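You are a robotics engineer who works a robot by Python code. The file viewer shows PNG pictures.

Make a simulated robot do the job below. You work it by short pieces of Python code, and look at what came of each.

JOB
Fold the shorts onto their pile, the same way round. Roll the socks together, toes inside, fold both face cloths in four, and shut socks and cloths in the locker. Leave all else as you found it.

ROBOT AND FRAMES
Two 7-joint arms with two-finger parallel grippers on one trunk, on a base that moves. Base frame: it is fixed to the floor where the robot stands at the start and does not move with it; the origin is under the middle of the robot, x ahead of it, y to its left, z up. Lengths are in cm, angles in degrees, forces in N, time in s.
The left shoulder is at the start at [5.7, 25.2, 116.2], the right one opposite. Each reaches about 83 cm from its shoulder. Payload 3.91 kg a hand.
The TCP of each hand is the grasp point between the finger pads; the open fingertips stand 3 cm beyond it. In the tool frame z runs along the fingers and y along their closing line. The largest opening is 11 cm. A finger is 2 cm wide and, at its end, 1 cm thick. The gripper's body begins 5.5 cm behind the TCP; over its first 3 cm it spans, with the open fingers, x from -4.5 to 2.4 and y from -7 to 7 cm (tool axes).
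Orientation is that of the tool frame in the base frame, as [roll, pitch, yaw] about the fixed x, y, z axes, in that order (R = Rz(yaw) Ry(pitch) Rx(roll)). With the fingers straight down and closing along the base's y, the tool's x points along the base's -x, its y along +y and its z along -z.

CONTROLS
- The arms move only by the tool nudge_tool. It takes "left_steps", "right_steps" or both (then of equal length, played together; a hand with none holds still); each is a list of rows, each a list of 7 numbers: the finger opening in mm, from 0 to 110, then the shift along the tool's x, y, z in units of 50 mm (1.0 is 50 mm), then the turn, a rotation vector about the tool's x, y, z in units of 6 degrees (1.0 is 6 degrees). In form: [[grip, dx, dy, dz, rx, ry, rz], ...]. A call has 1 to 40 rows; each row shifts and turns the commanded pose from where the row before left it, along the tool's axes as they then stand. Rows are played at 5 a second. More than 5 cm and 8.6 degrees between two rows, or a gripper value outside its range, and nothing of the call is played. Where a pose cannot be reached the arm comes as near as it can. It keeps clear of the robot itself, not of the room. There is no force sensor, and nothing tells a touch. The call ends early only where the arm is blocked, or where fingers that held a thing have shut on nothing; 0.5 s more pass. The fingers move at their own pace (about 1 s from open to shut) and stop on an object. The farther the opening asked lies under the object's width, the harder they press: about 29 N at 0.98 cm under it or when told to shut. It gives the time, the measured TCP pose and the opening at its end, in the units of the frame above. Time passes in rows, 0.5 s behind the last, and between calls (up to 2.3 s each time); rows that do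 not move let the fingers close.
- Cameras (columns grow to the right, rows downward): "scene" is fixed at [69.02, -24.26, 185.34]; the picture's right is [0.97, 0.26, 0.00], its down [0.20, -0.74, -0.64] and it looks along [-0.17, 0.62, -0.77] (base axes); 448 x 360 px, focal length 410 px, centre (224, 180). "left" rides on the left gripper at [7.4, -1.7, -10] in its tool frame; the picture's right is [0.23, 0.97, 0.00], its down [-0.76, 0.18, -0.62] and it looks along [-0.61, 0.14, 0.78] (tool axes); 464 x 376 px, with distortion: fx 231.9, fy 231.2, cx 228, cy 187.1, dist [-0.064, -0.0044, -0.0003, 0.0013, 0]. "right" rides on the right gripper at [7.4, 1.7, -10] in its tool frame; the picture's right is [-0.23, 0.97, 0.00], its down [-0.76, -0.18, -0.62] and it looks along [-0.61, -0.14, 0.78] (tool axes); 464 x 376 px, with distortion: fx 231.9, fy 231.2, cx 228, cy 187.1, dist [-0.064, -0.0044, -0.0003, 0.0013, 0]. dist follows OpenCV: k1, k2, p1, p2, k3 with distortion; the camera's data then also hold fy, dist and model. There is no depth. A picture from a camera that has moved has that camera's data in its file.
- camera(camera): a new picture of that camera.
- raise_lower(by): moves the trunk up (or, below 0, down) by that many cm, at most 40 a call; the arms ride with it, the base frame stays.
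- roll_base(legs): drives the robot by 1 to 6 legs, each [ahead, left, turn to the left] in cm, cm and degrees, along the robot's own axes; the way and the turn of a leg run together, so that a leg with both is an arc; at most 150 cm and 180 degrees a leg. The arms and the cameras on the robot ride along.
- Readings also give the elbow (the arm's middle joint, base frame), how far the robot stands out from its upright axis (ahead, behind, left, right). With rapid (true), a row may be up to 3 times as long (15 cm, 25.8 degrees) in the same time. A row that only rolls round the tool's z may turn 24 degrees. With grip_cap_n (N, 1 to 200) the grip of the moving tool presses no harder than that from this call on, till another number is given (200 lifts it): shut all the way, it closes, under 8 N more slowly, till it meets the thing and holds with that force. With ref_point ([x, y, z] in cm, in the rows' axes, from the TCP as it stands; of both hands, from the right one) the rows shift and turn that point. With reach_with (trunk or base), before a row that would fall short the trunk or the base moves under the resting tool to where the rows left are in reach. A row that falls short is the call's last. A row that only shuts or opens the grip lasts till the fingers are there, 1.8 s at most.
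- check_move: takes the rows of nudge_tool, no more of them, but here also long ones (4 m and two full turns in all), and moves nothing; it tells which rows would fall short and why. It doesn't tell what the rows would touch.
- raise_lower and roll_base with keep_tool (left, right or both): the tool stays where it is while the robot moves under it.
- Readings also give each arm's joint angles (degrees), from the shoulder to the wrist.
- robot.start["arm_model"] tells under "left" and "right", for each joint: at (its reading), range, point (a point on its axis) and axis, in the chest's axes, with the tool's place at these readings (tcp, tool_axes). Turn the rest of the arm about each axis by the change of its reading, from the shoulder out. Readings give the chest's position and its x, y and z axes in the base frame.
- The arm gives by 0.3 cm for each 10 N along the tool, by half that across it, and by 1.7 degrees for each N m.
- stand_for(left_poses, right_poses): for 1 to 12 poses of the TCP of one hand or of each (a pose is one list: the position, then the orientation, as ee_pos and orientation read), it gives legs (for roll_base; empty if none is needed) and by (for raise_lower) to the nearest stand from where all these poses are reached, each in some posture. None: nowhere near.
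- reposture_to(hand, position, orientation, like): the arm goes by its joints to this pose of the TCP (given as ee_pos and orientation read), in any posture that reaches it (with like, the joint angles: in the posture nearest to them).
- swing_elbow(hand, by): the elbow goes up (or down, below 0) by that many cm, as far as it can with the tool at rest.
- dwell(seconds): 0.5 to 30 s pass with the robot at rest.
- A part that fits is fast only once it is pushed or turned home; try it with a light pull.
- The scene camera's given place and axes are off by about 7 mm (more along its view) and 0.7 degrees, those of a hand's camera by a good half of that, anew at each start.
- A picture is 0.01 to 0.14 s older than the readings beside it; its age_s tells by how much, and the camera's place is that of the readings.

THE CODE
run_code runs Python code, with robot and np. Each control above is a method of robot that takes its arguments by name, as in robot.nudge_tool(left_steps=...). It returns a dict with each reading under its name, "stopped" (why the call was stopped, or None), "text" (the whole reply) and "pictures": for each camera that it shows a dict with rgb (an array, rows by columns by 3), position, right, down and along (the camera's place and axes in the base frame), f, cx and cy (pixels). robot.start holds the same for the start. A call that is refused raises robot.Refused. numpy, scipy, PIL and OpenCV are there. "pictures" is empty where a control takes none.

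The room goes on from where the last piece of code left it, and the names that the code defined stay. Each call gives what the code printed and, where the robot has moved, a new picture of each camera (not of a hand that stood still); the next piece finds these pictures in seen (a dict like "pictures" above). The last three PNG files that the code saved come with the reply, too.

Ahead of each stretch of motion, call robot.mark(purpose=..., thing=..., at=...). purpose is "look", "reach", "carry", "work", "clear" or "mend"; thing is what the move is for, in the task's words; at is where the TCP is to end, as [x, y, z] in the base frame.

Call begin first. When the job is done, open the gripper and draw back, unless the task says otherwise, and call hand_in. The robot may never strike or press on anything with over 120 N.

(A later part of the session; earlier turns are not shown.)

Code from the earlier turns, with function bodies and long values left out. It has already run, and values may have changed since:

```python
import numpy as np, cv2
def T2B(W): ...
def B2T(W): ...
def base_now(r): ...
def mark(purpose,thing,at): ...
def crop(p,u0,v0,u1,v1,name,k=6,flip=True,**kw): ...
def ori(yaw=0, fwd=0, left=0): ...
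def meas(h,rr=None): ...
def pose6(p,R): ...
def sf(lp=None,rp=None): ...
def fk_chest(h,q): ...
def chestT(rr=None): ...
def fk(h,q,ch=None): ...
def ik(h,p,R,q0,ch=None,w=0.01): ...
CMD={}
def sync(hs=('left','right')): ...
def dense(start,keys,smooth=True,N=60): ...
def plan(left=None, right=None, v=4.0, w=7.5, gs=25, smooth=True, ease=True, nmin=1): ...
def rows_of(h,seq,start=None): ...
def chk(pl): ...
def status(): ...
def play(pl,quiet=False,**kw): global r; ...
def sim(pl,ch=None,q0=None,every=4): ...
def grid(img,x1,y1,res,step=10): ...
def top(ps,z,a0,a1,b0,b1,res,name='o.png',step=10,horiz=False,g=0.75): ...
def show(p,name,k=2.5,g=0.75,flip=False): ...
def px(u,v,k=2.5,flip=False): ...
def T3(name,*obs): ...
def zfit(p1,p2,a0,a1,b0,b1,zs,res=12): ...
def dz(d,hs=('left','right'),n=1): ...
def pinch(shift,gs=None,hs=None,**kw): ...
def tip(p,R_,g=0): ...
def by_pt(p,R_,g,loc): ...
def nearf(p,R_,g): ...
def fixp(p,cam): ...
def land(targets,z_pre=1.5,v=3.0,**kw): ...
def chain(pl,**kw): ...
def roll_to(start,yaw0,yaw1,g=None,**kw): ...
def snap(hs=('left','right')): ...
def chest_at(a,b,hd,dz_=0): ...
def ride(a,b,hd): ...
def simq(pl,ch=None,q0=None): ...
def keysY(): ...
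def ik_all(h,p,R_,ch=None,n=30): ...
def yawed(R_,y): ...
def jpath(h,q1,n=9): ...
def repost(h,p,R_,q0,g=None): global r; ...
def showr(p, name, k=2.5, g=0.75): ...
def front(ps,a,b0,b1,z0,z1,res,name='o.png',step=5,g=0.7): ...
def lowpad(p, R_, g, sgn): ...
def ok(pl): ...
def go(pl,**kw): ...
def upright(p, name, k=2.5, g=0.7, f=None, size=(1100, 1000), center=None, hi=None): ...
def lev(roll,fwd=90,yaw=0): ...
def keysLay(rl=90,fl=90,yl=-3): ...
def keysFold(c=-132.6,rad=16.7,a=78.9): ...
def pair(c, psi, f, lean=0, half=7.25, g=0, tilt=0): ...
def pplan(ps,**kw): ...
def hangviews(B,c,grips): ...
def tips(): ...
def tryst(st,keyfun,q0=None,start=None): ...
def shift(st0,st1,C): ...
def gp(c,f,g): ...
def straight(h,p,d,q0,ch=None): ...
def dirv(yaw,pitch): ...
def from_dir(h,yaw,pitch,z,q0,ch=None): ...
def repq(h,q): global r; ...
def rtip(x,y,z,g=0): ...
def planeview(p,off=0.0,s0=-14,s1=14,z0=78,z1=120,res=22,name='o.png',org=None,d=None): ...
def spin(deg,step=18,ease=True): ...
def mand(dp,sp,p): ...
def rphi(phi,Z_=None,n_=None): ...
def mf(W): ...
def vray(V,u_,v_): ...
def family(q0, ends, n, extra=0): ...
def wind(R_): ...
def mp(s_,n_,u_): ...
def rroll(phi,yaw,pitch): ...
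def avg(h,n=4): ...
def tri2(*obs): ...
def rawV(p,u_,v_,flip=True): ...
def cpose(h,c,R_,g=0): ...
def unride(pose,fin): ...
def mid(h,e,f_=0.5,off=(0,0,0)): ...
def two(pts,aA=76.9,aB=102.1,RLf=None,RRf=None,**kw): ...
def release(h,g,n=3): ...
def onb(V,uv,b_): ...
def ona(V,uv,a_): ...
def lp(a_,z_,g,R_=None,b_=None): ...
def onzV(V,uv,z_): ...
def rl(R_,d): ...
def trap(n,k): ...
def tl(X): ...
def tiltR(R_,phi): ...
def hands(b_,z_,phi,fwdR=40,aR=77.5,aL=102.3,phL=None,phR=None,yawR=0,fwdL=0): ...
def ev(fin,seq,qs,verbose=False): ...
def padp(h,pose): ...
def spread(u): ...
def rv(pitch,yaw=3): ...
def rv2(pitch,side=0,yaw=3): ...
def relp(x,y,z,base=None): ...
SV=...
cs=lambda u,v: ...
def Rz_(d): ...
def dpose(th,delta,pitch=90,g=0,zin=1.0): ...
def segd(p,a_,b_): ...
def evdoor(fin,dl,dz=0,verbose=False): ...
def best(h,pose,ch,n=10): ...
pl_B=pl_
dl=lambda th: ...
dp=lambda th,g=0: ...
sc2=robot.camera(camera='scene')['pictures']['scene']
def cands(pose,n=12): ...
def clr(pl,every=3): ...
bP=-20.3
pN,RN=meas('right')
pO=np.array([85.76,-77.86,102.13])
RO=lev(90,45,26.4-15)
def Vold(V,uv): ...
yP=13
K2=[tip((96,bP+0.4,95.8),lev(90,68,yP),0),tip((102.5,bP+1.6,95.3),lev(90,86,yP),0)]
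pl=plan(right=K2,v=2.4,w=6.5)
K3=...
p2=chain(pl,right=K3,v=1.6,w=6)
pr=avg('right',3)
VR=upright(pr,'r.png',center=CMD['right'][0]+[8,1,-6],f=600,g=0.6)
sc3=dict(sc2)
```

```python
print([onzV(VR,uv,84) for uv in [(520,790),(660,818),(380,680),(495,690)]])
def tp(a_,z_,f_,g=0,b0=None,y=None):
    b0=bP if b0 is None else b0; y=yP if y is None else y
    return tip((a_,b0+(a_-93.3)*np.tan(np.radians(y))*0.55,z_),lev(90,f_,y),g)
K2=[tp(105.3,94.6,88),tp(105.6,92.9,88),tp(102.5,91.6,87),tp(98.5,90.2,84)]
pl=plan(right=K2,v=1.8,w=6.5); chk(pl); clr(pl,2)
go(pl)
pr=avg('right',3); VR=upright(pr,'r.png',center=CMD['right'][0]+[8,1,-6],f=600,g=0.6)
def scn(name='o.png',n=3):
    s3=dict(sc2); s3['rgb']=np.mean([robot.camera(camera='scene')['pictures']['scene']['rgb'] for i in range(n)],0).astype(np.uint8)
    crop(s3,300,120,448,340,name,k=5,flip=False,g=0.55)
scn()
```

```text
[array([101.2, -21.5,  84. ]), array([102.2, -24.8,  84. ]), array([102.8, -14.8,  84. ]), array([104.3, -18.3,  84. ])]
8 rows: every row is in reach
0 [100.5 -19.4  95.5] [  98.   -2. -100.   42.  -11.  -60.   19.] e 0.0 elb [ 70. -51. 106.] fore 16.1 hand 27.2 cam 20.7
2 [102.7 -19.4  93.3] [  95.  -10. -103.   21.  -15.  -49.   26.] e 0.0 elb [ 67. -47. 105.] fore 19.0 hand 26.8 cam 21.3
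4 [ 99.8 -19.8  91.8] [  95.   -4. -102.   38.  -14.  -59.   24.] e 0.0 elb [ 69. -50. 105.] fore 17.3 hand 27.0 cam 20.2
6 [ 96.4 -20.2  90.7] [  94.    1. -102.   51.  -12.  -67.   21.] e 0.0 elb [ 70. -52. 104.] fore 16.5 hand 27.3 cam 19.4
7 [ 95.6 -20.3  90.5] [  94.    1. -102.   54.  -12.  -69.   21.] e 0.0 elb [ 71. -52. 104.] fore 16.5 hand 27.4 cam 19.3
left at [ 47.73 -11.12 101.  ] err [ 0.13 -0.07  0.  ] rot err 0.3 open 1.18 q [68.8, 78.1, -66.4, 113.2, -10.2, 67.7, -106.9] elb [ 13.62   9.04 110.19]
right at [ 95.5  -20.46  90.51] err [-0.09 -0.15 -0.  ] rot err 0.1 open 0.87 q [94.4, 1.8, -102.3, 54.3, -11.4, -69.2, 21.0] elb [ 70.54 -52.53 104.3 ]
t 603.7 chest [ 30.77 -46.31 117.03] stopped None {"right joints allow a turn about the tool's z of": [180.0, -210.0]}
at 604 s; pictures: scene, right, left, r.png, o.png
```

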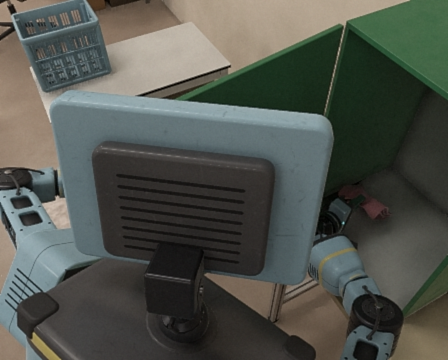

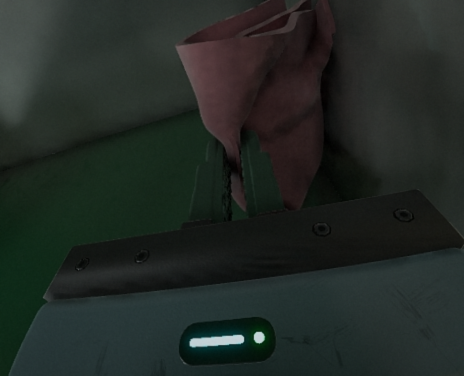

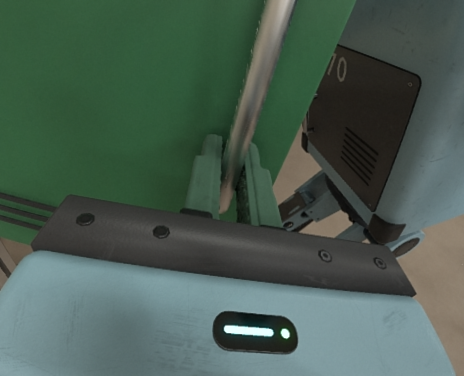

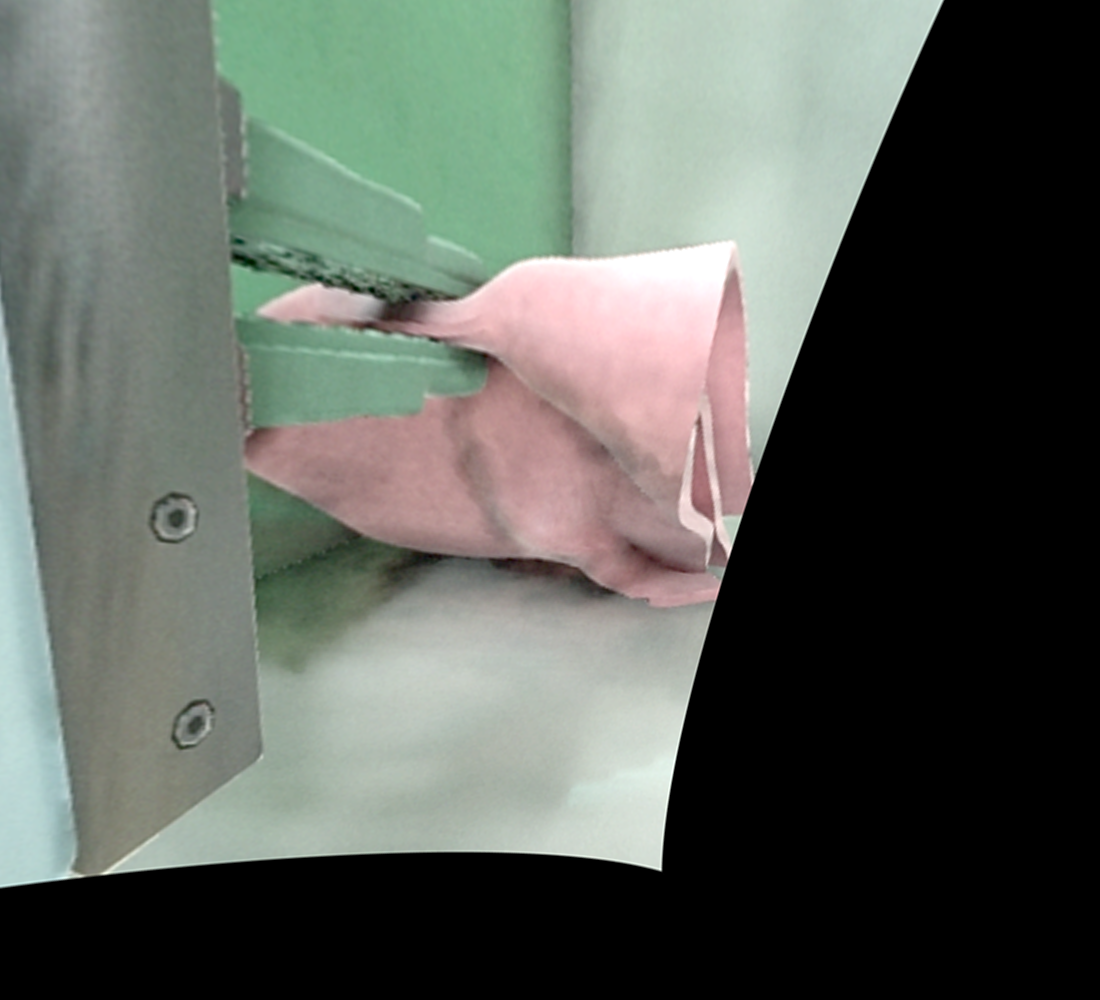

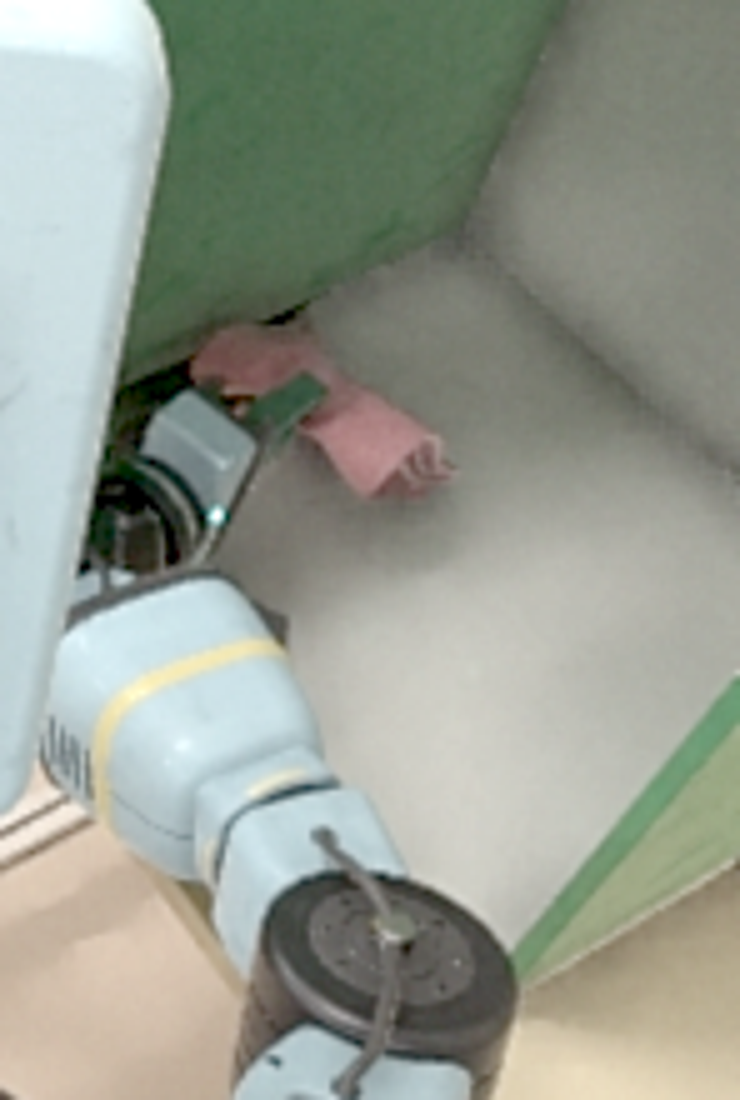

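```python
K3=[tp(95.9,87.5,74),tp(94.1,84.7,62),tp(93.2,82.8,53)]
pl=plan(right=K3,v=1.5,w=6)
go(pl)
pr=avg('right',3); VR=upright(pr,'r.png',center=CMD['right'][0]+[8,1,-3],f=600,g=0.6); scn()
```

```text
left at [ 47.73 -11.12 101.  ] err [ 0.13 -0.07  0.  ] rot err 0.3 open 1.18 q [68.7, 78.1, -66.4, 113.1, -10.3, 67.8, -106.9] elb [ 13.63   9.03 110.29]
right at [ 90.74 -20.97  84.66] err [-0.13 -0.11  0.05] rot err 0.2 open 0.87 q [93.2, 4.4, -92.8, 62.0, 18.1, -68.8, 1.4] elb [ 71.2  -53.85 104.21]
t 605.5 chest [ 30.75 -46.32 117.09] stopped None {"right joints allow a turn about the tool's z of": [210.0, -200.0]}
at 606 s; pictures: scene, right, r.png, o.png
```

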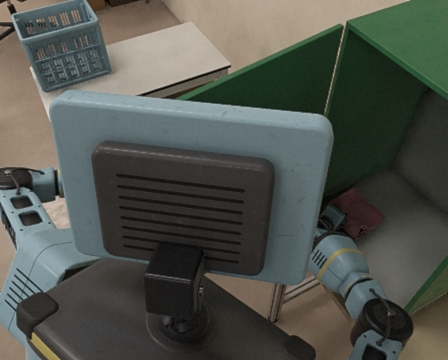

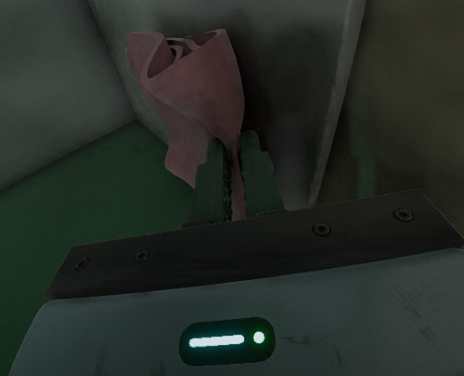

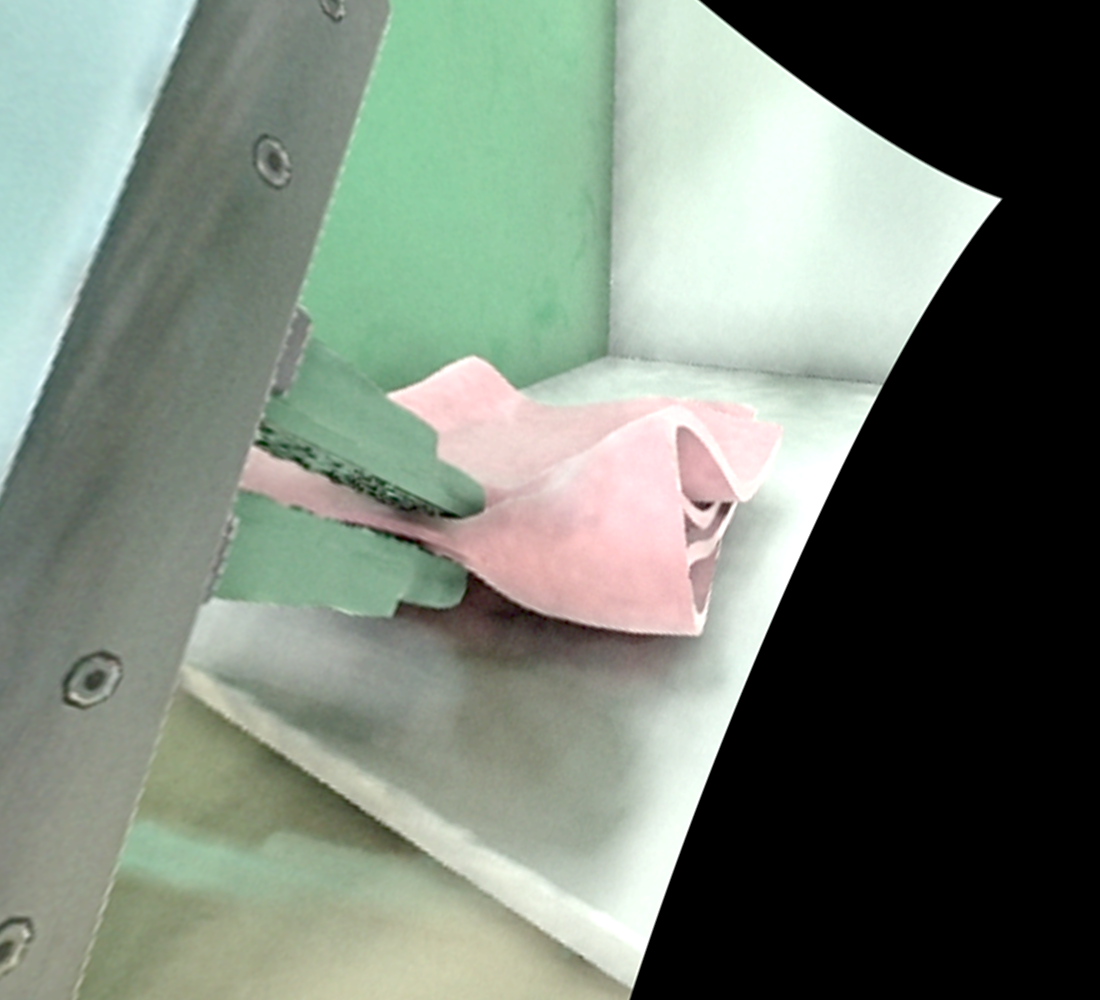

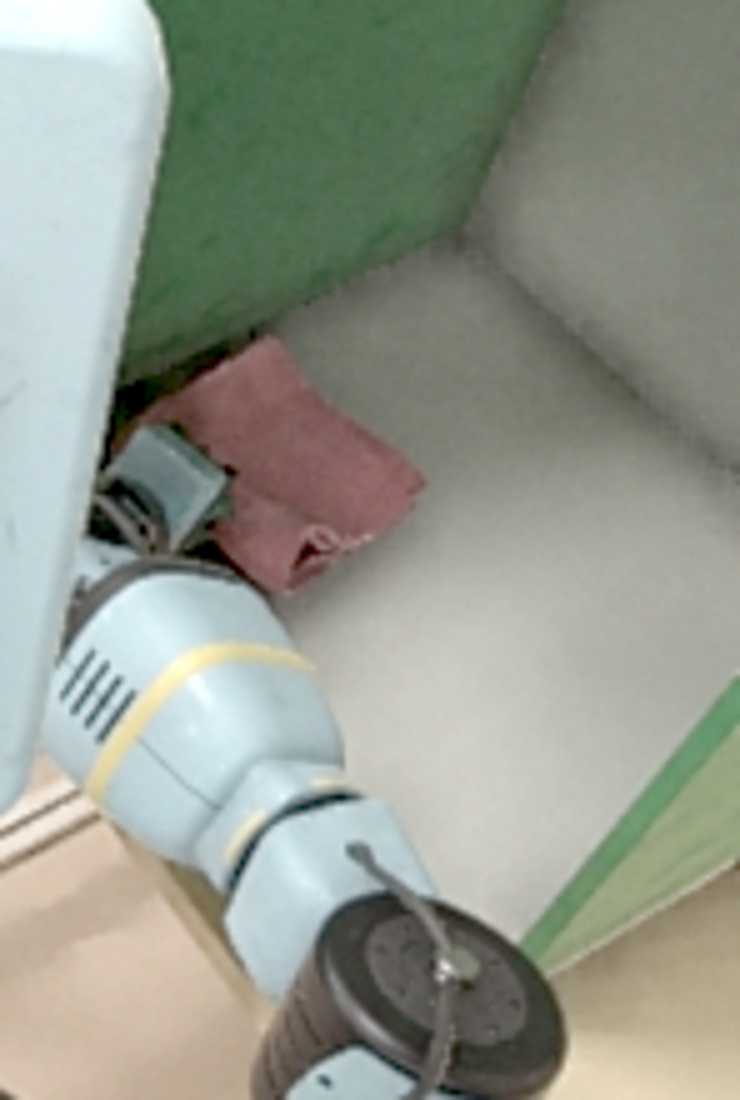

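```python
rel=release('right',36,3); p,R_,_=rel[-1]
pl={'right':rel}
pl=chain(pl,right=[(p+R_.apply([0,0,-2.0])+[-0.6,0,-0.4],R_,38),(p+R_.apply([0,0,-4.5])+[-1,0,0],R_,40),((81,-27,96),lev(90,42,12),44)],v=2.4,w=6)
mark('clear','pink face cloth (in the locker)',pl['right'][-1][0])
go(pl)
pr=avg('right',3); VR=upright(pr,'r.png',center=(98,-20,82),f=1000,g=0.6); scn()
```

```text
left at [ 47.73 -11.12 101.  ] err [ 0.13 -0.07  0.  ] rot err 0.2 open 1.18 q [68.7, 78.1, -66.4, 113.2, -10.2, 67.8, -106.9] elb [ 13.62   9.04 110.2 ]
right at [ 80.93 -27.1   95.99] err [-0.07 -0.1  -0.01] rot err 0.2 open 4.26 q [99.9, 16.6, -83.6, 99.3, 34.5, -97.1, 1.2] elb [ 74.98 -59.94 108.39]
t 608.3 chest [ 30.77 -46.3  117.05] stopped None {"right joints allow a turn about the tool's z of": [220.0, -200.0]}
at 608 s; pictures: scene, right, left, r.png, o.png
```

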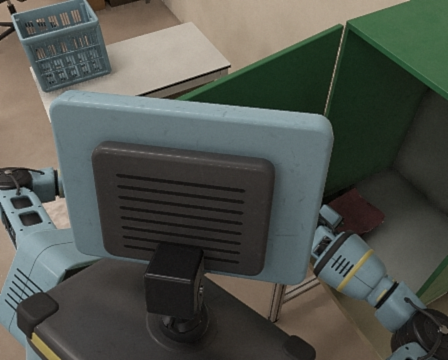

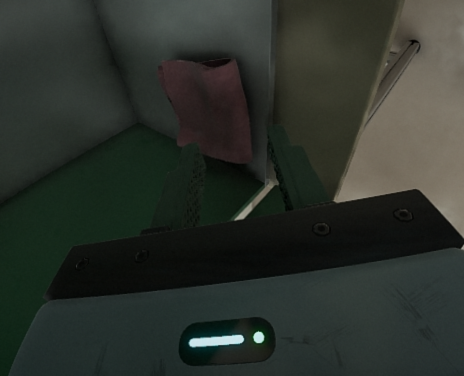

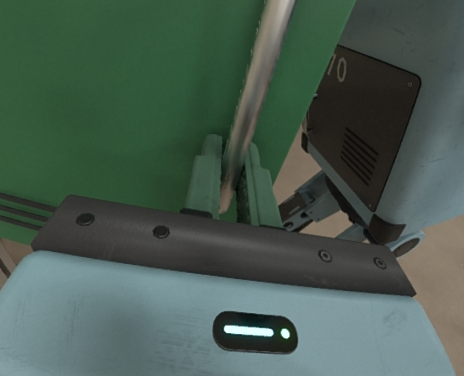

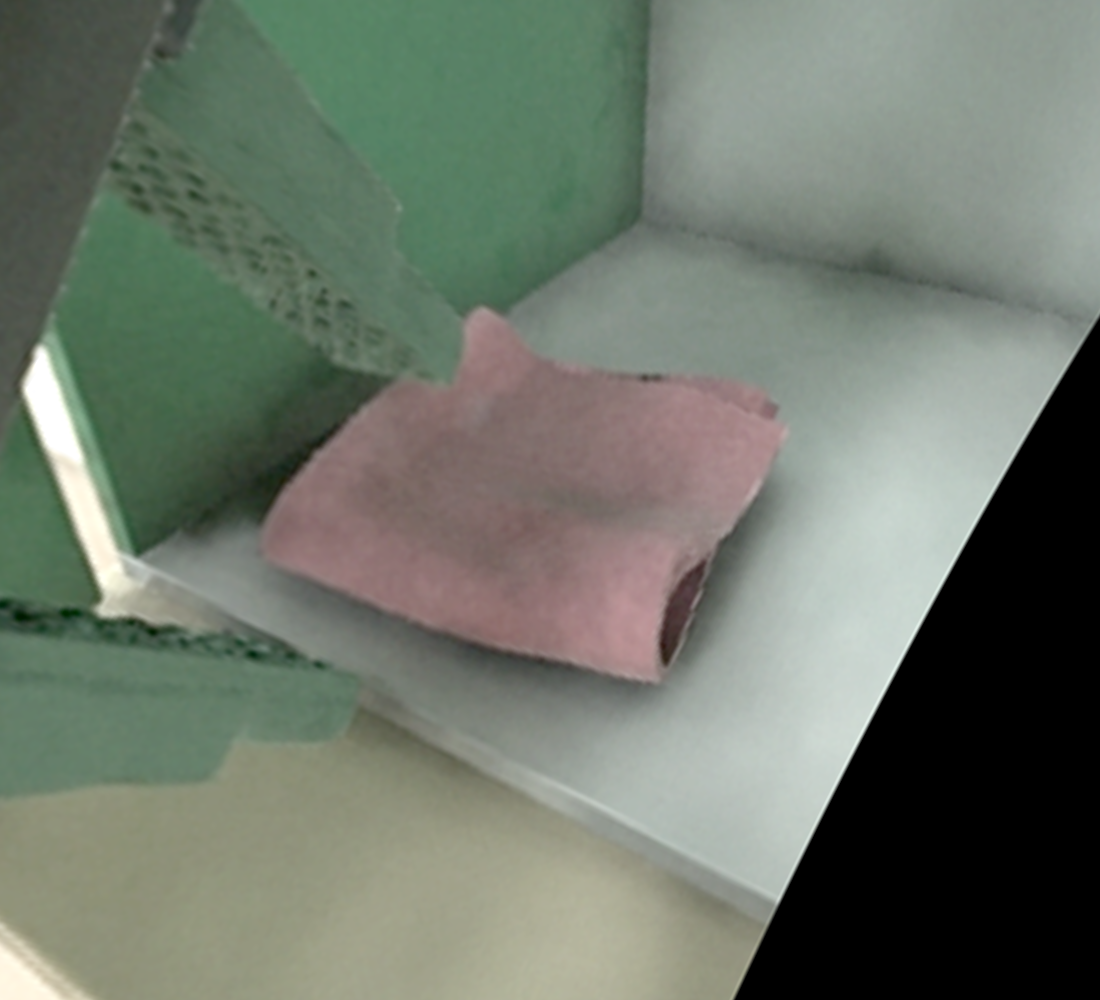

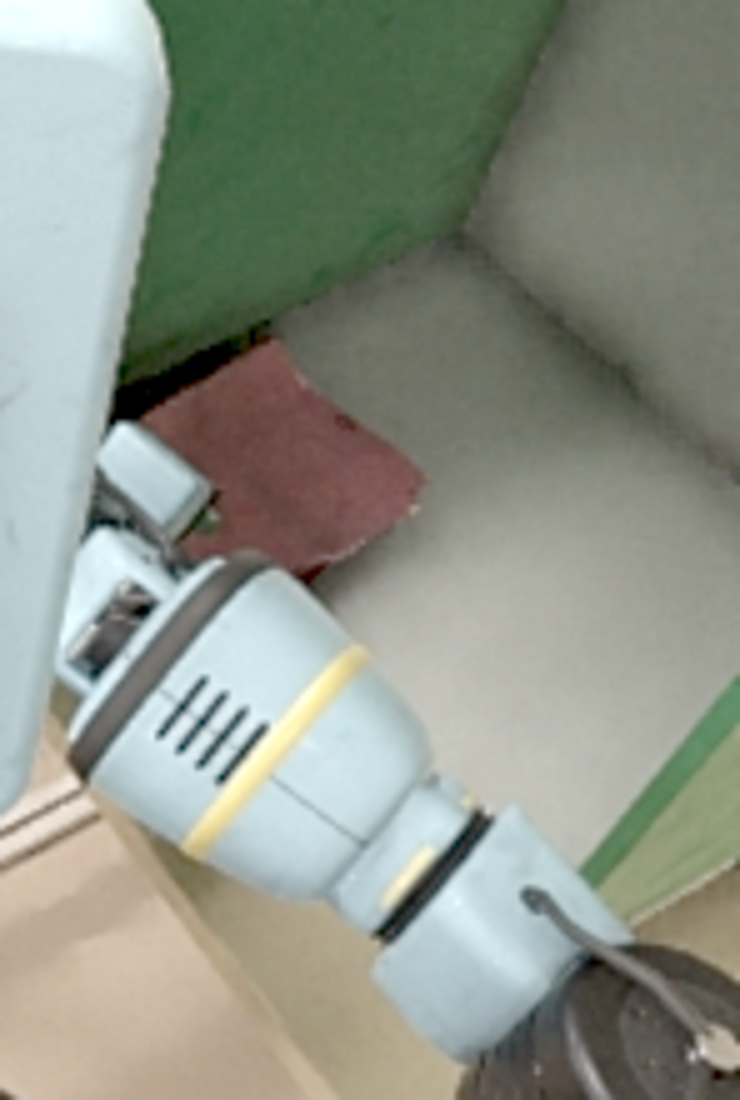

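```python
pr=avg('right',8); VR=upright(pr,'r.png',center=(100,-20,82),f=1700,g=0.6); VP1=VR
top([pr],82,84,114,-36,-6,28,step=2,g=0.6)
cs5=lambda u,v:(300+u/5-0.4,120+v/5-0.4)
SVo=dict(SV); SVo['position']=SV['position']+T2B([-4.6,0.1,0])
print('check back corner',onzV(SVo,cs5(462,237),81))
for z_ in (82,83,84,85): print(z_,onzV(SVo,cs5(275,338),z_),onzV(SVo,cs5(425,480),z_))
```

```text
check back corner [124.   -9.3  81. ]
82 [106.2 -10.8  82. ] [107.  -23.9  82. ]
83 [105.4 -11.3  83. ] [106.2 -24.3  83. ]
84 [104.7 -11.8  84. ] [105.5 -24.7  84. ]
85 [104.  -12.3  85. ] [104.7 -25.1  85. ]
at 608 s; pictures: r.png, o.png
```

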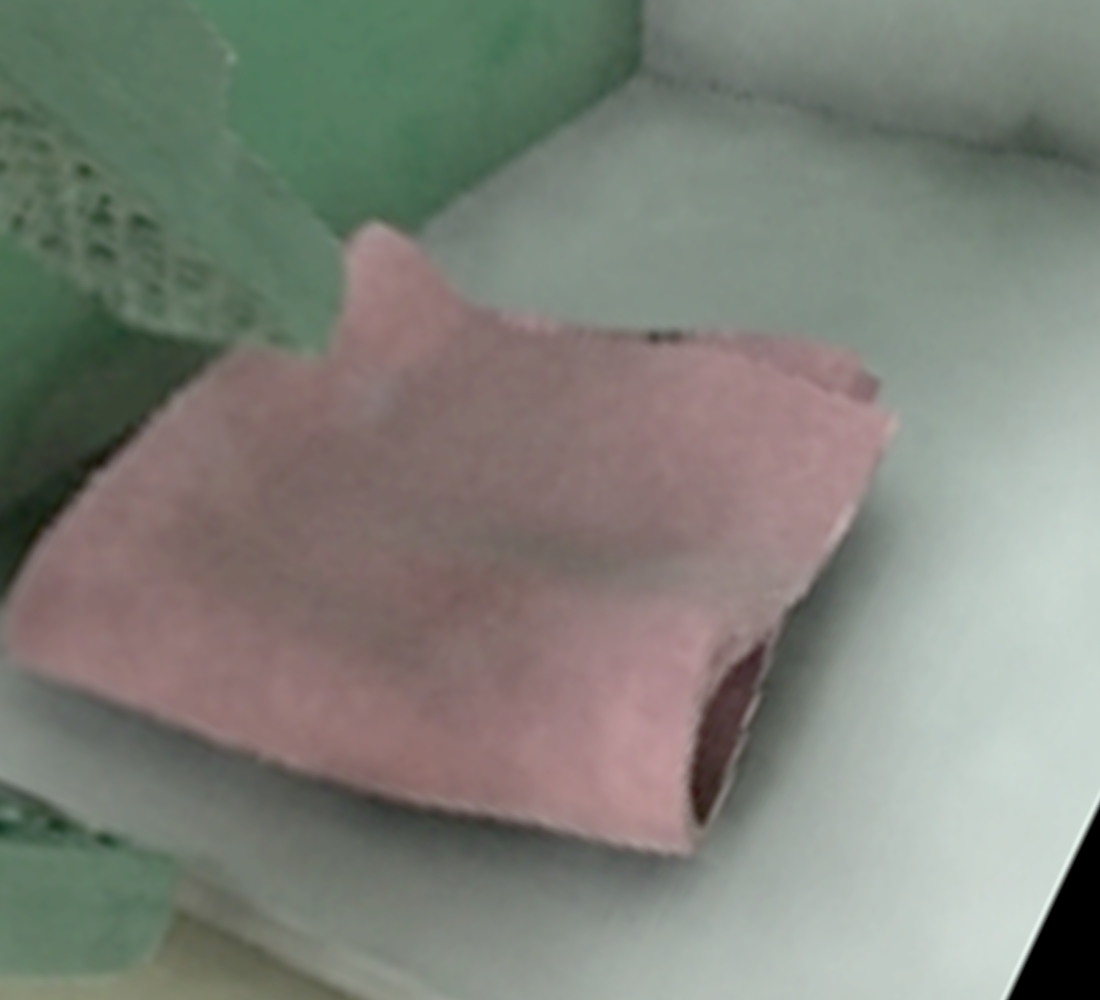

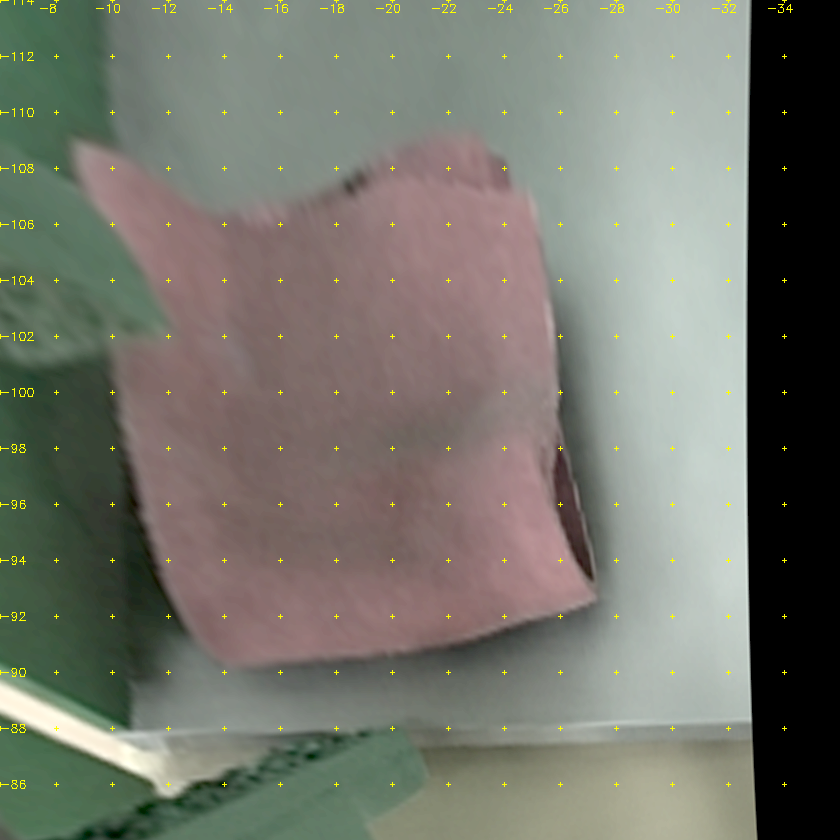

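```python
bG=-107.3
KG=[((76.5,-45,100.5),lev(90,22,10),48),((77,-68,101),lev(90,24,2),50),((75,-90,96),lev(90,42,-4),50),((69,-105,88),lev(90,70,-4),50),((66.5,bG,81.3),lev(90,90,-4),50)]
pl=plan(right=KG,v=4,w=7.5); p2=chain(pl,right=[((74.5,bG,81),lev(90,90,-4),44)],v=2); chk(p2); clr(p2,3)
```

```text
31 rows: right hand would fall short: row 12, 13, 14, 15, 16, 17, 18, 19, 20, 21, 22, 23, 24, 25 (row 12: joint 4 at its end (1 is at the shoulder); short by 2.0 cm and 2.0 degrees; another posture of the arm reaches the last pose; with reach_with the robot looks for a place from which the rows are in reach)
0 [ 80.3 -28.7  96.6] [100.  19. -82. 103.  37. -99.   1.] e 0.0 elb [ 75. -61. 109.] fore 14.8 hand 22.8 cam 17.8
3 [ 77.  -39.5  99.8] [  99.   34.  -73.  122.   55. -107.    3.] e 0.0 elb [ 76. -70. 110.] fore 16.6 hand 15.3 cam 15.5
6 [ 76.6 -51.2 100.7] [  97.   55.  -66.  135.   66. -105.    0.] e 0.0 elb [ 74. -82. 111.] fore 18.7 hand 11.5 cam 18.6
9 [ 76.9 -62.9 101. ] [ 93.  81. -62. 142.  70. -94.  -9.] e 0.2 elb [ 65. -94. 115.] fore 22.5 hand 16.9 cam 26.9
12 [ 76.8 -74.7 100.4] [ 92. 109. -69. 142.  70. -71. -25.] e 1.1 elb [  52. -100.  120.] fore 31.2 hand 26.9 cam 37.3
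15 [ 75.6 -85.9  97.4] [ 95. 131. -91. 142.  51. -45. -31.] e 0.0 elb [  39. -101.  123.] fore 42.6 hand 37.8 cam 48.3
18 [ 73.1 -96.8  93.5] [ 107.  145. -113.  129.   34.  -19.  -39.] e 0.0 elb [ 30. -99. 118.] fore 54.5 hand 48.9 cam 59.6
21 [  68.8 -105.3   87.6] [ 106.  140. -136.  107. -102.  -32.   91.] e 0.0 elb [ 32. -99. 118.] fore 65.4 hand 58.3 cam 69.5
24 [  66.5 -107.3   81.3] [ 129.  145. -145.   85. -132.  -45.  110.] e 2.3 elb [ 31. -97. 107.] fore 69.7 hand 61.0 cam 72.4
27 [  70.5 -107.3   81.2] [ 137.  145. -145.   82. -134.  -42.  109.] e 1.1 elb [ 32. -97. 104.] fore 67.2 hand 59.7 cam 70.7
30 [  74.5 -107.3   81. ] [ 146.  145. -145.   79. -138.  -39.  109.] e 0.1 elb [ 34. -96. 100.] fore 64.6 hand 58.7 cam 69.2
at 608 s; pictures: scene
```

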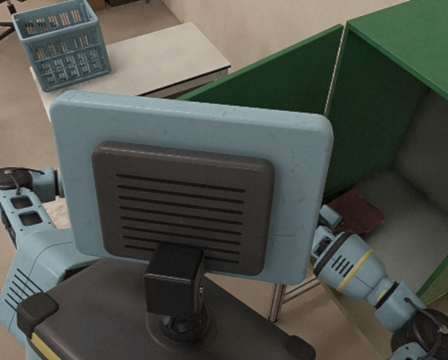

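```python
for y_ in (-4,-15):
    S_=ik_all('right',np.array([73,bG,81.]),lev(90,90,y_),None,n=40); seen_=[]
    for mg,q,el in S_:
        if all(np.abs(q-x).max()>25 for x in seen_) and mg>6: seen_.append(q); print(y_,round(mg),np.round(q),el.round())
for nm,KG in [('low',[((77,-40,92),lev(90,50,10),48),((75,-62,88.5),lev(90,62,0),50),((72,-86,85),lev(90,78,-4),50),((66.5,bG,81.3),lev(90,90,-4),50)]),
              ('wide',[((78,-45,95),lev(90,35,10),48),((84,-68,93),lev(90,45,0),50),((80,-92,91),lev(90,62,-6),50),((70,-106,87),lev(90,80,-6),50),((66.5,bG,81.3),lev(90,90,-4),50)])]:
    pl=plan(right=KG,v=4,w=7.5); p2=chain(pl,right=[((74.5,bG,81),lev(90,90,-4),44)],v=2); print(nm); chk(p2); clr(p2,4)
```

```text
-4 43 [-23.  22.  50.  80.   1.  34. -44.] [ 31. -90.  95.]
-4 36 [ -9.  13.  66.  80. -40.  40. -17.] [ 33. -85.  89.]
-4 34 [ 27.  11. 106.  80. -95.  75.  -0.] [ 48. -76.  84.]
-4 25 [-41.  40.  28.  80.  58.  47. -79.] [ 35. -98. 104.]
-4 22 [-33.  83. -39.  80. -65. -93.  98.] [ 55. -99. 111.]
-4 22 [ -44.   45.   24.   80. -114.  -52.   97.] [ 37. -99. 105.]
-4 21 [-25.  84. -49.  80. 117.  94. -81.] [ 56. -99. 111.]
-4 18 [ -1.  85. -76.  80. -60. -97. 100.] [ 57. -98. 111.]
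-4 16 [  22.   85. -101.   80.  -57.  -99.  101.] [ 58. -98. 111.]
-4 14 [-12.  15.  63.  80. 147. -38. 158.] [ 33. -86.  90.]
-4 13 [-53.  64.   6.  80. -88. -72.  93.] [  45. -101.  110.]
-4 7 [  57.   83. -140.   80.  -52. -102.  103.] [ 59. -97. 110.]
-15 40 [-26.  21.  45.  88.  35.  25. -76.] [ 30. -90.  95.]
-15 38 [-19.  15.  53.  88.   6.  22. -54.] [ 30. -87.  92.]
-15 33 [ -33.   28.   37.   88. -122.  -32.   89.] [ 31. -94.  99.]
-15 32 [-34.  30.  35.  88.  62.  34. -93.] [ 31. -94. 100.]
-15 28 [  2.   5.  75.  88. -62.  34.  -6.] [ 36. -79.  86.]
-15 21 [-29.  85. -42.  88. -52. -94.  93.] [ 56. -99. 112.]
-15 19 [ -3.  87. -70.  88. -50. -96.  94.] [ 57. -98. 111.]
-15 17 [  29.   87. -104.   88.  133.   98.  -84.] [ 58. -98. 111.]
-15 17 [  32.   87. -107.   88.  -47.  -98.   96.] [ 58. -98. 111.]
-15 12 [-54.  65.   6.  88. 107.  75. -97.] [  46. -101.  111.]
-15 11 [ -7.   8.  66.  88. 139. -26. 161.] [ 33. -82.  88.]
low
28 rows: right hand would fall short: row 9, 10, 11, 12, 13, 14 (row 9: joint 4 at its end (1 is at the shoulder); short by 2.9 cm and 2.0 degrees; another posture of the arm reaches the last pose; with reach_with the robot looks for a place from which the rows are in reach)
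0 [ 80.3 -28.7  95.4] [ 99.  19. -84. 103.  33. -98.   3.] e 0.0 elb [ 75. -61. 108.] fore 15.1 hand 22.8 cam 18.0
4 [ 76.5 -43.5  91.3] [  92.   39.  -95.  132.   15. -106.   15.] e 0.0 elb [ 75. -74. 105.] fore 21.9 hand 13.2 cam 19.3
8 [ 75.3 -59.2  88.9] [  84.   61. -107.  142.  -11. -105.   23.] e 1.4 elb [ 70. -86. 106.] fore 29.8 hand 15.6 cam 28.3
12 [ 73.6 -74.8  86.7] [  72.   89. -119.  142.  -42.  -90.   38.] e 0.0 elb [ 60. -97. 113.] fore 40.2 hand 28.5 cam 41.0
16 [ 71.2 -90.3  84.3] [  64.   97. -129.  121.  -62.  -91.   67.] e 0.0 elb [ 56. -99. 116.] fore 52.6 hand 43.5 cam 55.3
20 [  67.1 -105.4   81.6] [  50.   84. -140.   89.  -54. -111.  100.] e 0.0 elb [ 59. -97. 110.] fore 55.6 hand 59.1 cam 70.5
24 [  70.5 -107.3   81.2] [  49.   83. -136.   82.  -52. -106.  103.] e 0.0 elb [ 59. -97. 110.] fore 55.3 hand 59.7 cam 70.7
27 [  74.5 -107.3   81. ] [  53.   84. -134.   79.  -54.  -99.  103.] e 0.0 elb [ 59. -97. 110.] fore 55.1 hand 58.7 cam 69.2
wide
30 rows: every row is in reach
0 [ 80.4 -28.9  95.9] [ 99.  19. -83. 103.  35. -99.   2.] e 0.0 elb [ 75. -61. 108.] fore 14.9 hand 22.6 cam 17.7
4 [ 78.  -44.6  95. ] [  95.   45.  -80.  130.   42. -100.    5.] e 0.0 elb [ 75. -76. 108.] fore 19.2 hand 11.5 cam 16.1
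8 [ 82.3 -59.8  93.7] [ 90.  74. -82. 139.  32. -85.   1.] e 0.0 elb [ 67. -91. 112.] fore 21.0 hand 11.2 cam 22.7
12 [ 83.5 -75.5  92.4] [ 84. 102. -90. 138.  14. -59.   7.] e 0.0 elb [ 55. -99. 118.] fore 31.3 hand 25.7 cam 36.1
16 [ 80.3 -91.1  91.1] [  92.  122. -114.  128.  -23.  -37.   29.] e 0.0 elb [  44. -101.  121.] fore 46.1 hand 41.6 cam 51.6
20 [  72.2 -104.3   88.3] [ 114.  141. -135.  107.  -95.  -29.   81.] e 0.0 elb [ 32. -99. 114.] fore 62.3 hand 56.4 cam 67.1
24 [  67.3 -107.3   81.3] [ 131.  145. -145.   85. -133.  -45.  110.] e 2.0 elb [ 31. -97. 106.] fore 69.3 hand 60.7 cam 72.0
28 [  73.7 -107.3   81. ] [ 144.  145. -145.   80. -137.  -40.  109.] e 0.3 elb [ 33. -96. 101.] fore 65.1 hand 58.9 cam 69.5
29 [  74.5 -107.3   81. ] [ 146.  145. -145.   79. -138.  -39.  109.] e 0.1 elb [ 34. -96. 100.] fore 64.6 hand 58.7 cam 69.2
at 608 s; pictures: scene
```

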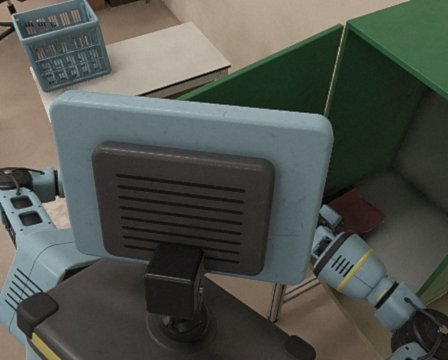

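```python
KG=[((77.5,-46,95.5),lev(90,33,10),48),((84,-68,94),lev(90,44,0),50),((80,-91,93),lev(90,60,-6),50),((69.5,-105,89),lev(90,77,-5),50)]
pl=plan(right=KG,v=4,w=7.5); p2=chain(pl,right=[((66.5,bG,81.3),lev(90,90,-4),50),((74.5,bG,81),lev(90,90,-4),44)],v=2.5); chk(p2)
mark('reach','green face cloth (spine)',(74.5,bG,81))
go(pl)
pr=avg('right',3); VR=upright(pr,'r.png',center=(80,-107,82),f=700); VG0=VR
top([pr],81.5,66,98,-122,-90,24,step=2)
```

```text
31 rows: every row is in reach
left at [ 47.73 -11.13 101.  ] err [ 0.13 -0.09  0.  ] rot err 0.2 open 1.18 q [68.9, 78.2, -66.3, 113.4, -10.1, 67.7, -106.8] elb [ 13.54   9.11 110.22]
right at [  69.45 -105.03   88.91] err [-0.05 -0.03 -0.09] rot err 0.2 open 4.87 q [108.3, 141.5, -135.6, 107.3, -101.6, -35.4, 89.3] elb [ 31.27 -99.17 116.61]
t 613.7 chest [ 30.82 -46.27 116.9 ] stopped None {"right joints allow a turn about the tool's z of": [80.0, -260.0]}
at 614 s; pictures: scene, right, left, r.png, o.png
```

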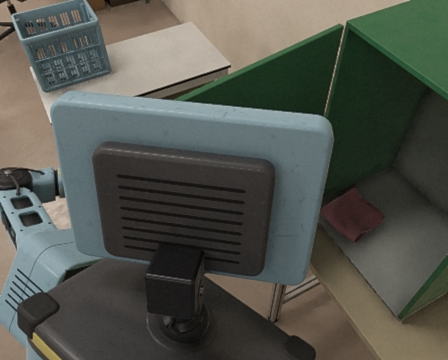

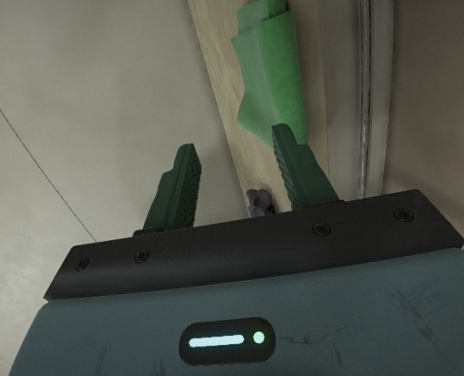

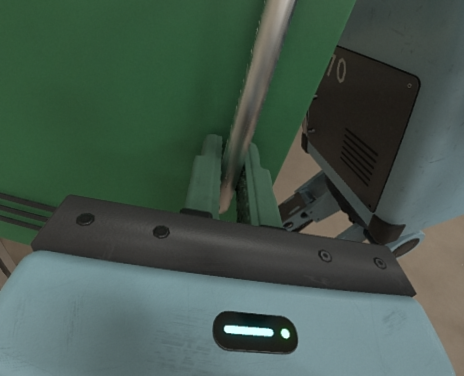

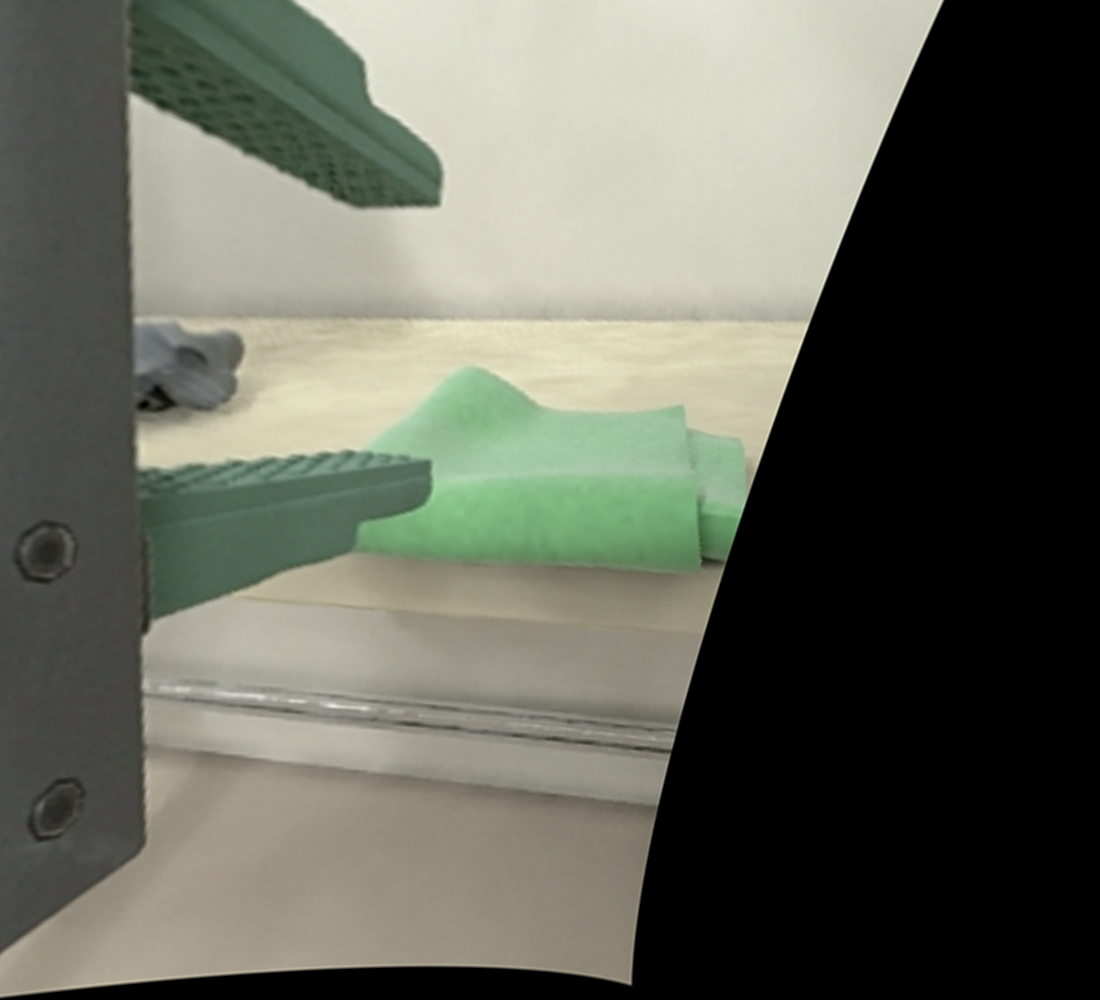

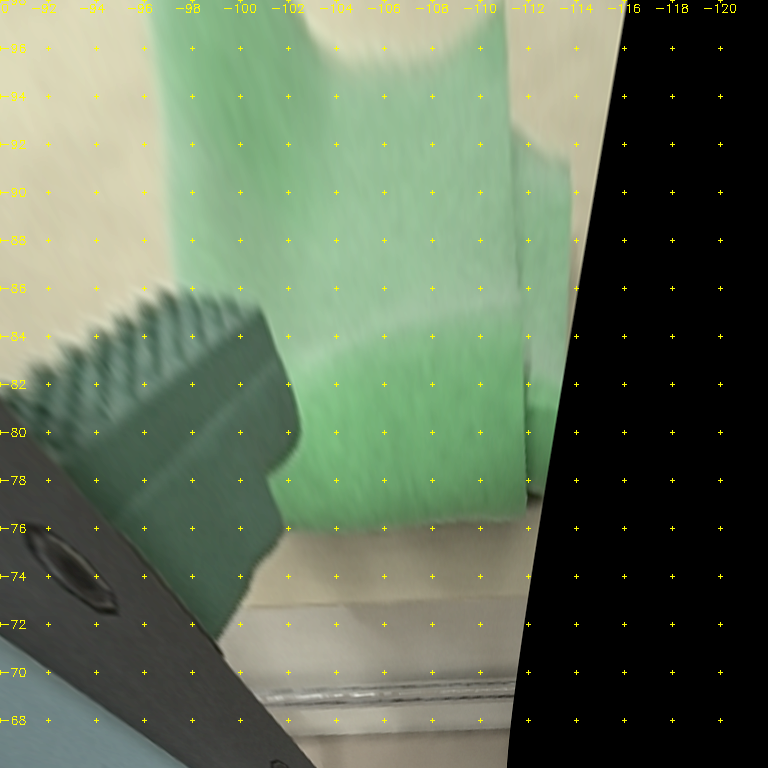

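```python
print('edge low',[onzV(VG0,uv,77.6) for uv in [(240,598),(690,632)]],'spine',[onzV(VG0,uv,80.3) for uv in [(380,555),(698,570)]],B2T(pr['position']))
bG=-106.3; RVg=lev(90,90,0)
pl=plan(right=[((69.3,-106,84.5),lev(90,86,-2),50),((69.8,bG,81.2),RVg,50)],v=2.2,w=6); p2=chain(pl,right=[((75.5,bG,81),RVg,44)],v=2); chk(p2)
go(pl)
pr=avg('right',3); VR=upright(pr,'r.png',center=(78,-107,81),f=800); VG1=VR
```

```text
edge low [array([ 79.1, -95.4,  77.6]), array([  79.9, -111.9,   77.6])] spine [array([  78.3, -101.6,   80.3]), array([  79.2, -111.9,   80.3])] [  58.63 -111.28   89.99]
8 rows: every row is in reach
left at [ 47.73 -11.13 101.  ] err [ 0.13 -0.09  0.  ] rot err 0.3 open 1.18 q [67.3, 78.0, -64.6, 113.3, -10.6, 67.8, -106.5] elb [ 13.56   9.1  110.1 ]
right at [  69.77 -106.35   81.18] err [-0.03 -0.05 -0.02] rot err 0.2 open 4.87 q [138.6, 146.6, -146.7, 81.5, -138.5, -46.9, 110.8] elb [ 31.23 -96.13 102.8 ]
t 615.1 chest [ 30.81 -46.29 117.02] stopped None {"right joints allow a turn about the tool's z of": [60.0, -280.0]}
at 615 s; pictures: scene, right, left, r.png
```

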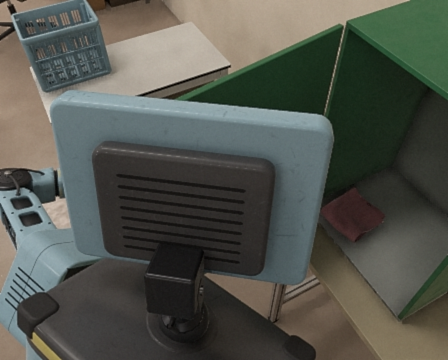

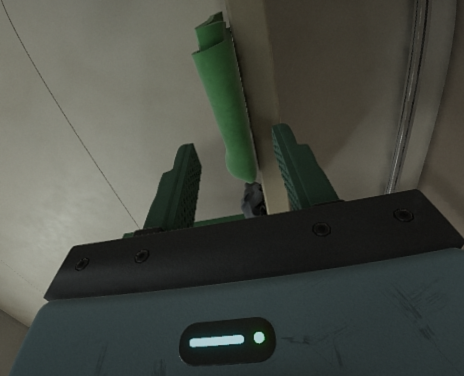

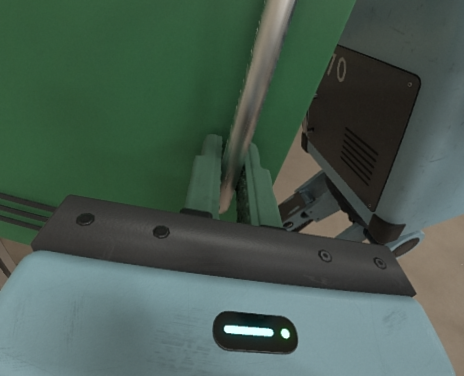

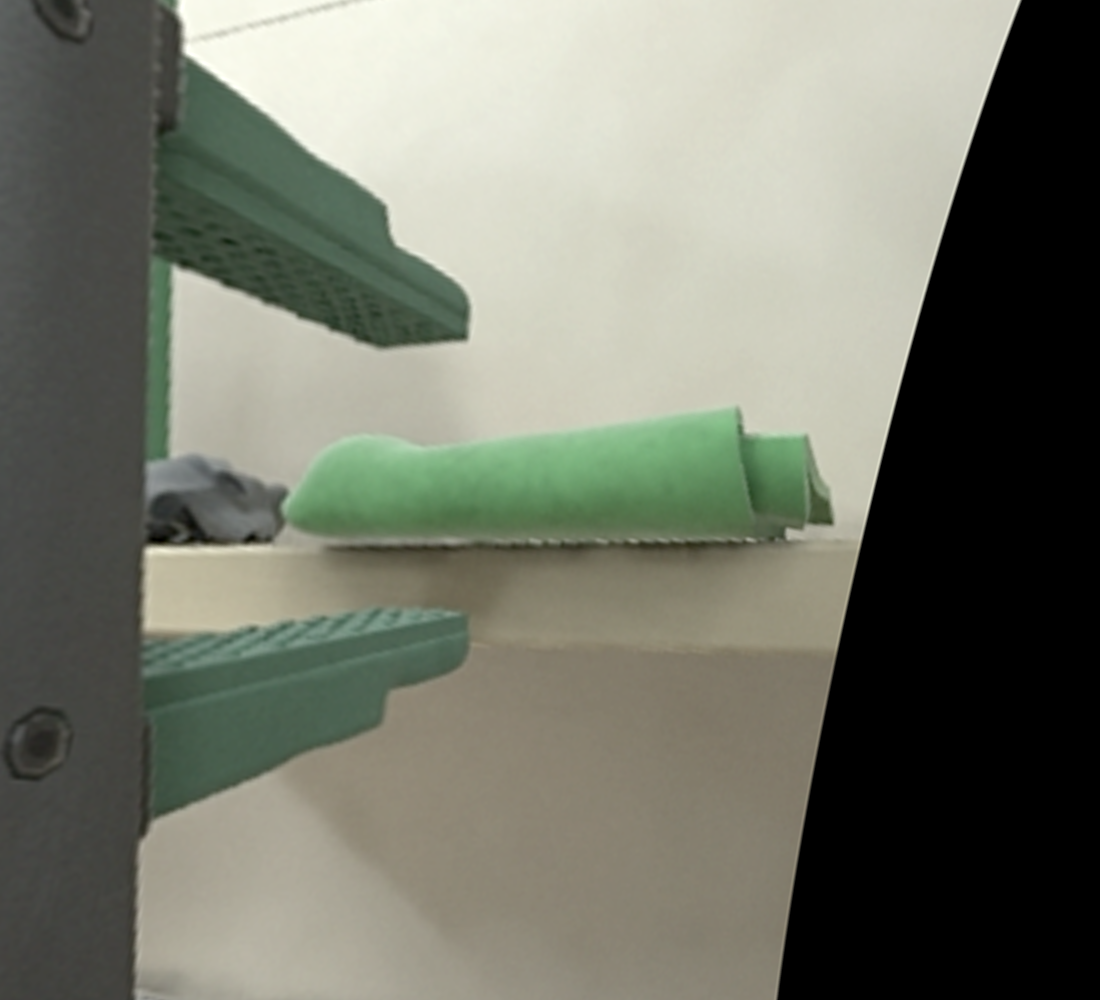

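```python
def plane(V,u1,u2):
    o_,d1=vray(V,*u1); _,d2=vray(V,*u2); n_=np.cross(d1,d2); return B2T(o_),B2T(n_/np.linalg.norm(n_))
def hit(V,uv,pl_):
    o_,d_=vray(V,*uv); o_=B2T(o_); d_=B2T(d_); return (o_+d_*((pl_[0]-o_)@pl_[1])/(d_@pl_[1])).round(2)
P0=plane(VG0,(240,598),(690,632))
print('lower edge',[hit(VG1,uv,P0) for uv in [(480,643),(660,648),(830,651)]])
print('top corner',tri2((VG0,(694,473)),(VG1,(738,407))),'bottom corner',tri2((VG0,(700,568)),(VG1,(755,525))))
for a_ in (76.5,77,77.5): print(a_,ona(VG1,(283,510),a_+0.3),ona(VG1,(748,480),a_),ona(VG1,(830,510),a_+0.8),ona(VG1,(520,440),a_+1.5),ona(VG1,(520,538),a_+1.5))
print('top edge',ona(VG1,(500,545),79.6))
```

```text
lower edge [array([  80.31, -104.1 ,   77.15]), array([  80.48, -109.19,   77.21]), array([  80.52, -113.39,   77.3 ])]
top corner (array([  79.59, -111.48,   83.33]), [0.12, 0.12]) bottom corner (array([  79.05, -111.88,   80.4 ]), [0.11, 0.11])
76.5 [  76.8 -100.1   80.8] [  76.5 -111.9   81.2] [  77.3 -113.5   80.6] [  78.  -106.2   82.5] [  78.  -106.2   80.1]
77 [ 77.3 -99.7  80.8] [  77.  -111.8   81.3] [  77.8 -113.5   80.6] [  78.5 -106.    82.6] [  78.5 -106.    80.1]
77.5 [ 77.8 -99.3  80.9] [  77.5 -111.8   81.3] [  78.3 -113.5   80.7] [  79.  -105.8   82.7] [  79.  -105.8   80.1]
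top edge [  79.6 -105.    79.9]
at 615 s; pictures: none, as the robot has not moved
```

```python
e=tip((79.6,bG,81.15),RVg,42)
mark('reach','green face cloth (spine)',e[0])
go(plan(right=[e],v=1.5))
pr=avg('right',3); VR=upright(pr,'r.png',center=(80,-106,81),f=800)
```

```text
left at [ 47.72 -11.13 101.  ] err [ 0.12 -0.08  0.  ] rot err 0.3 open 1.18 q [67.4, 78.0, -64.6, 113.3, -10.6, 67.8, -106.4] elb [ 13.58   9.11 110.02]
right at [  76.42 -106.32   81.15] err [-0.18 -0.02  0.  ] rot err 0.3 open 4.23 q [146.4, 141.3, -147.1, 77.5, -139.0, -40.7, 111.6] elb [ 35.57 -96.62 100.79]
t 616.6 chest [ 30.79 -46.28 116.98] stopped None {"right joints allow a turn about the tool's z of": [60.0, -290.0]}
at 617 s; pictures: scene, right, r.png
```

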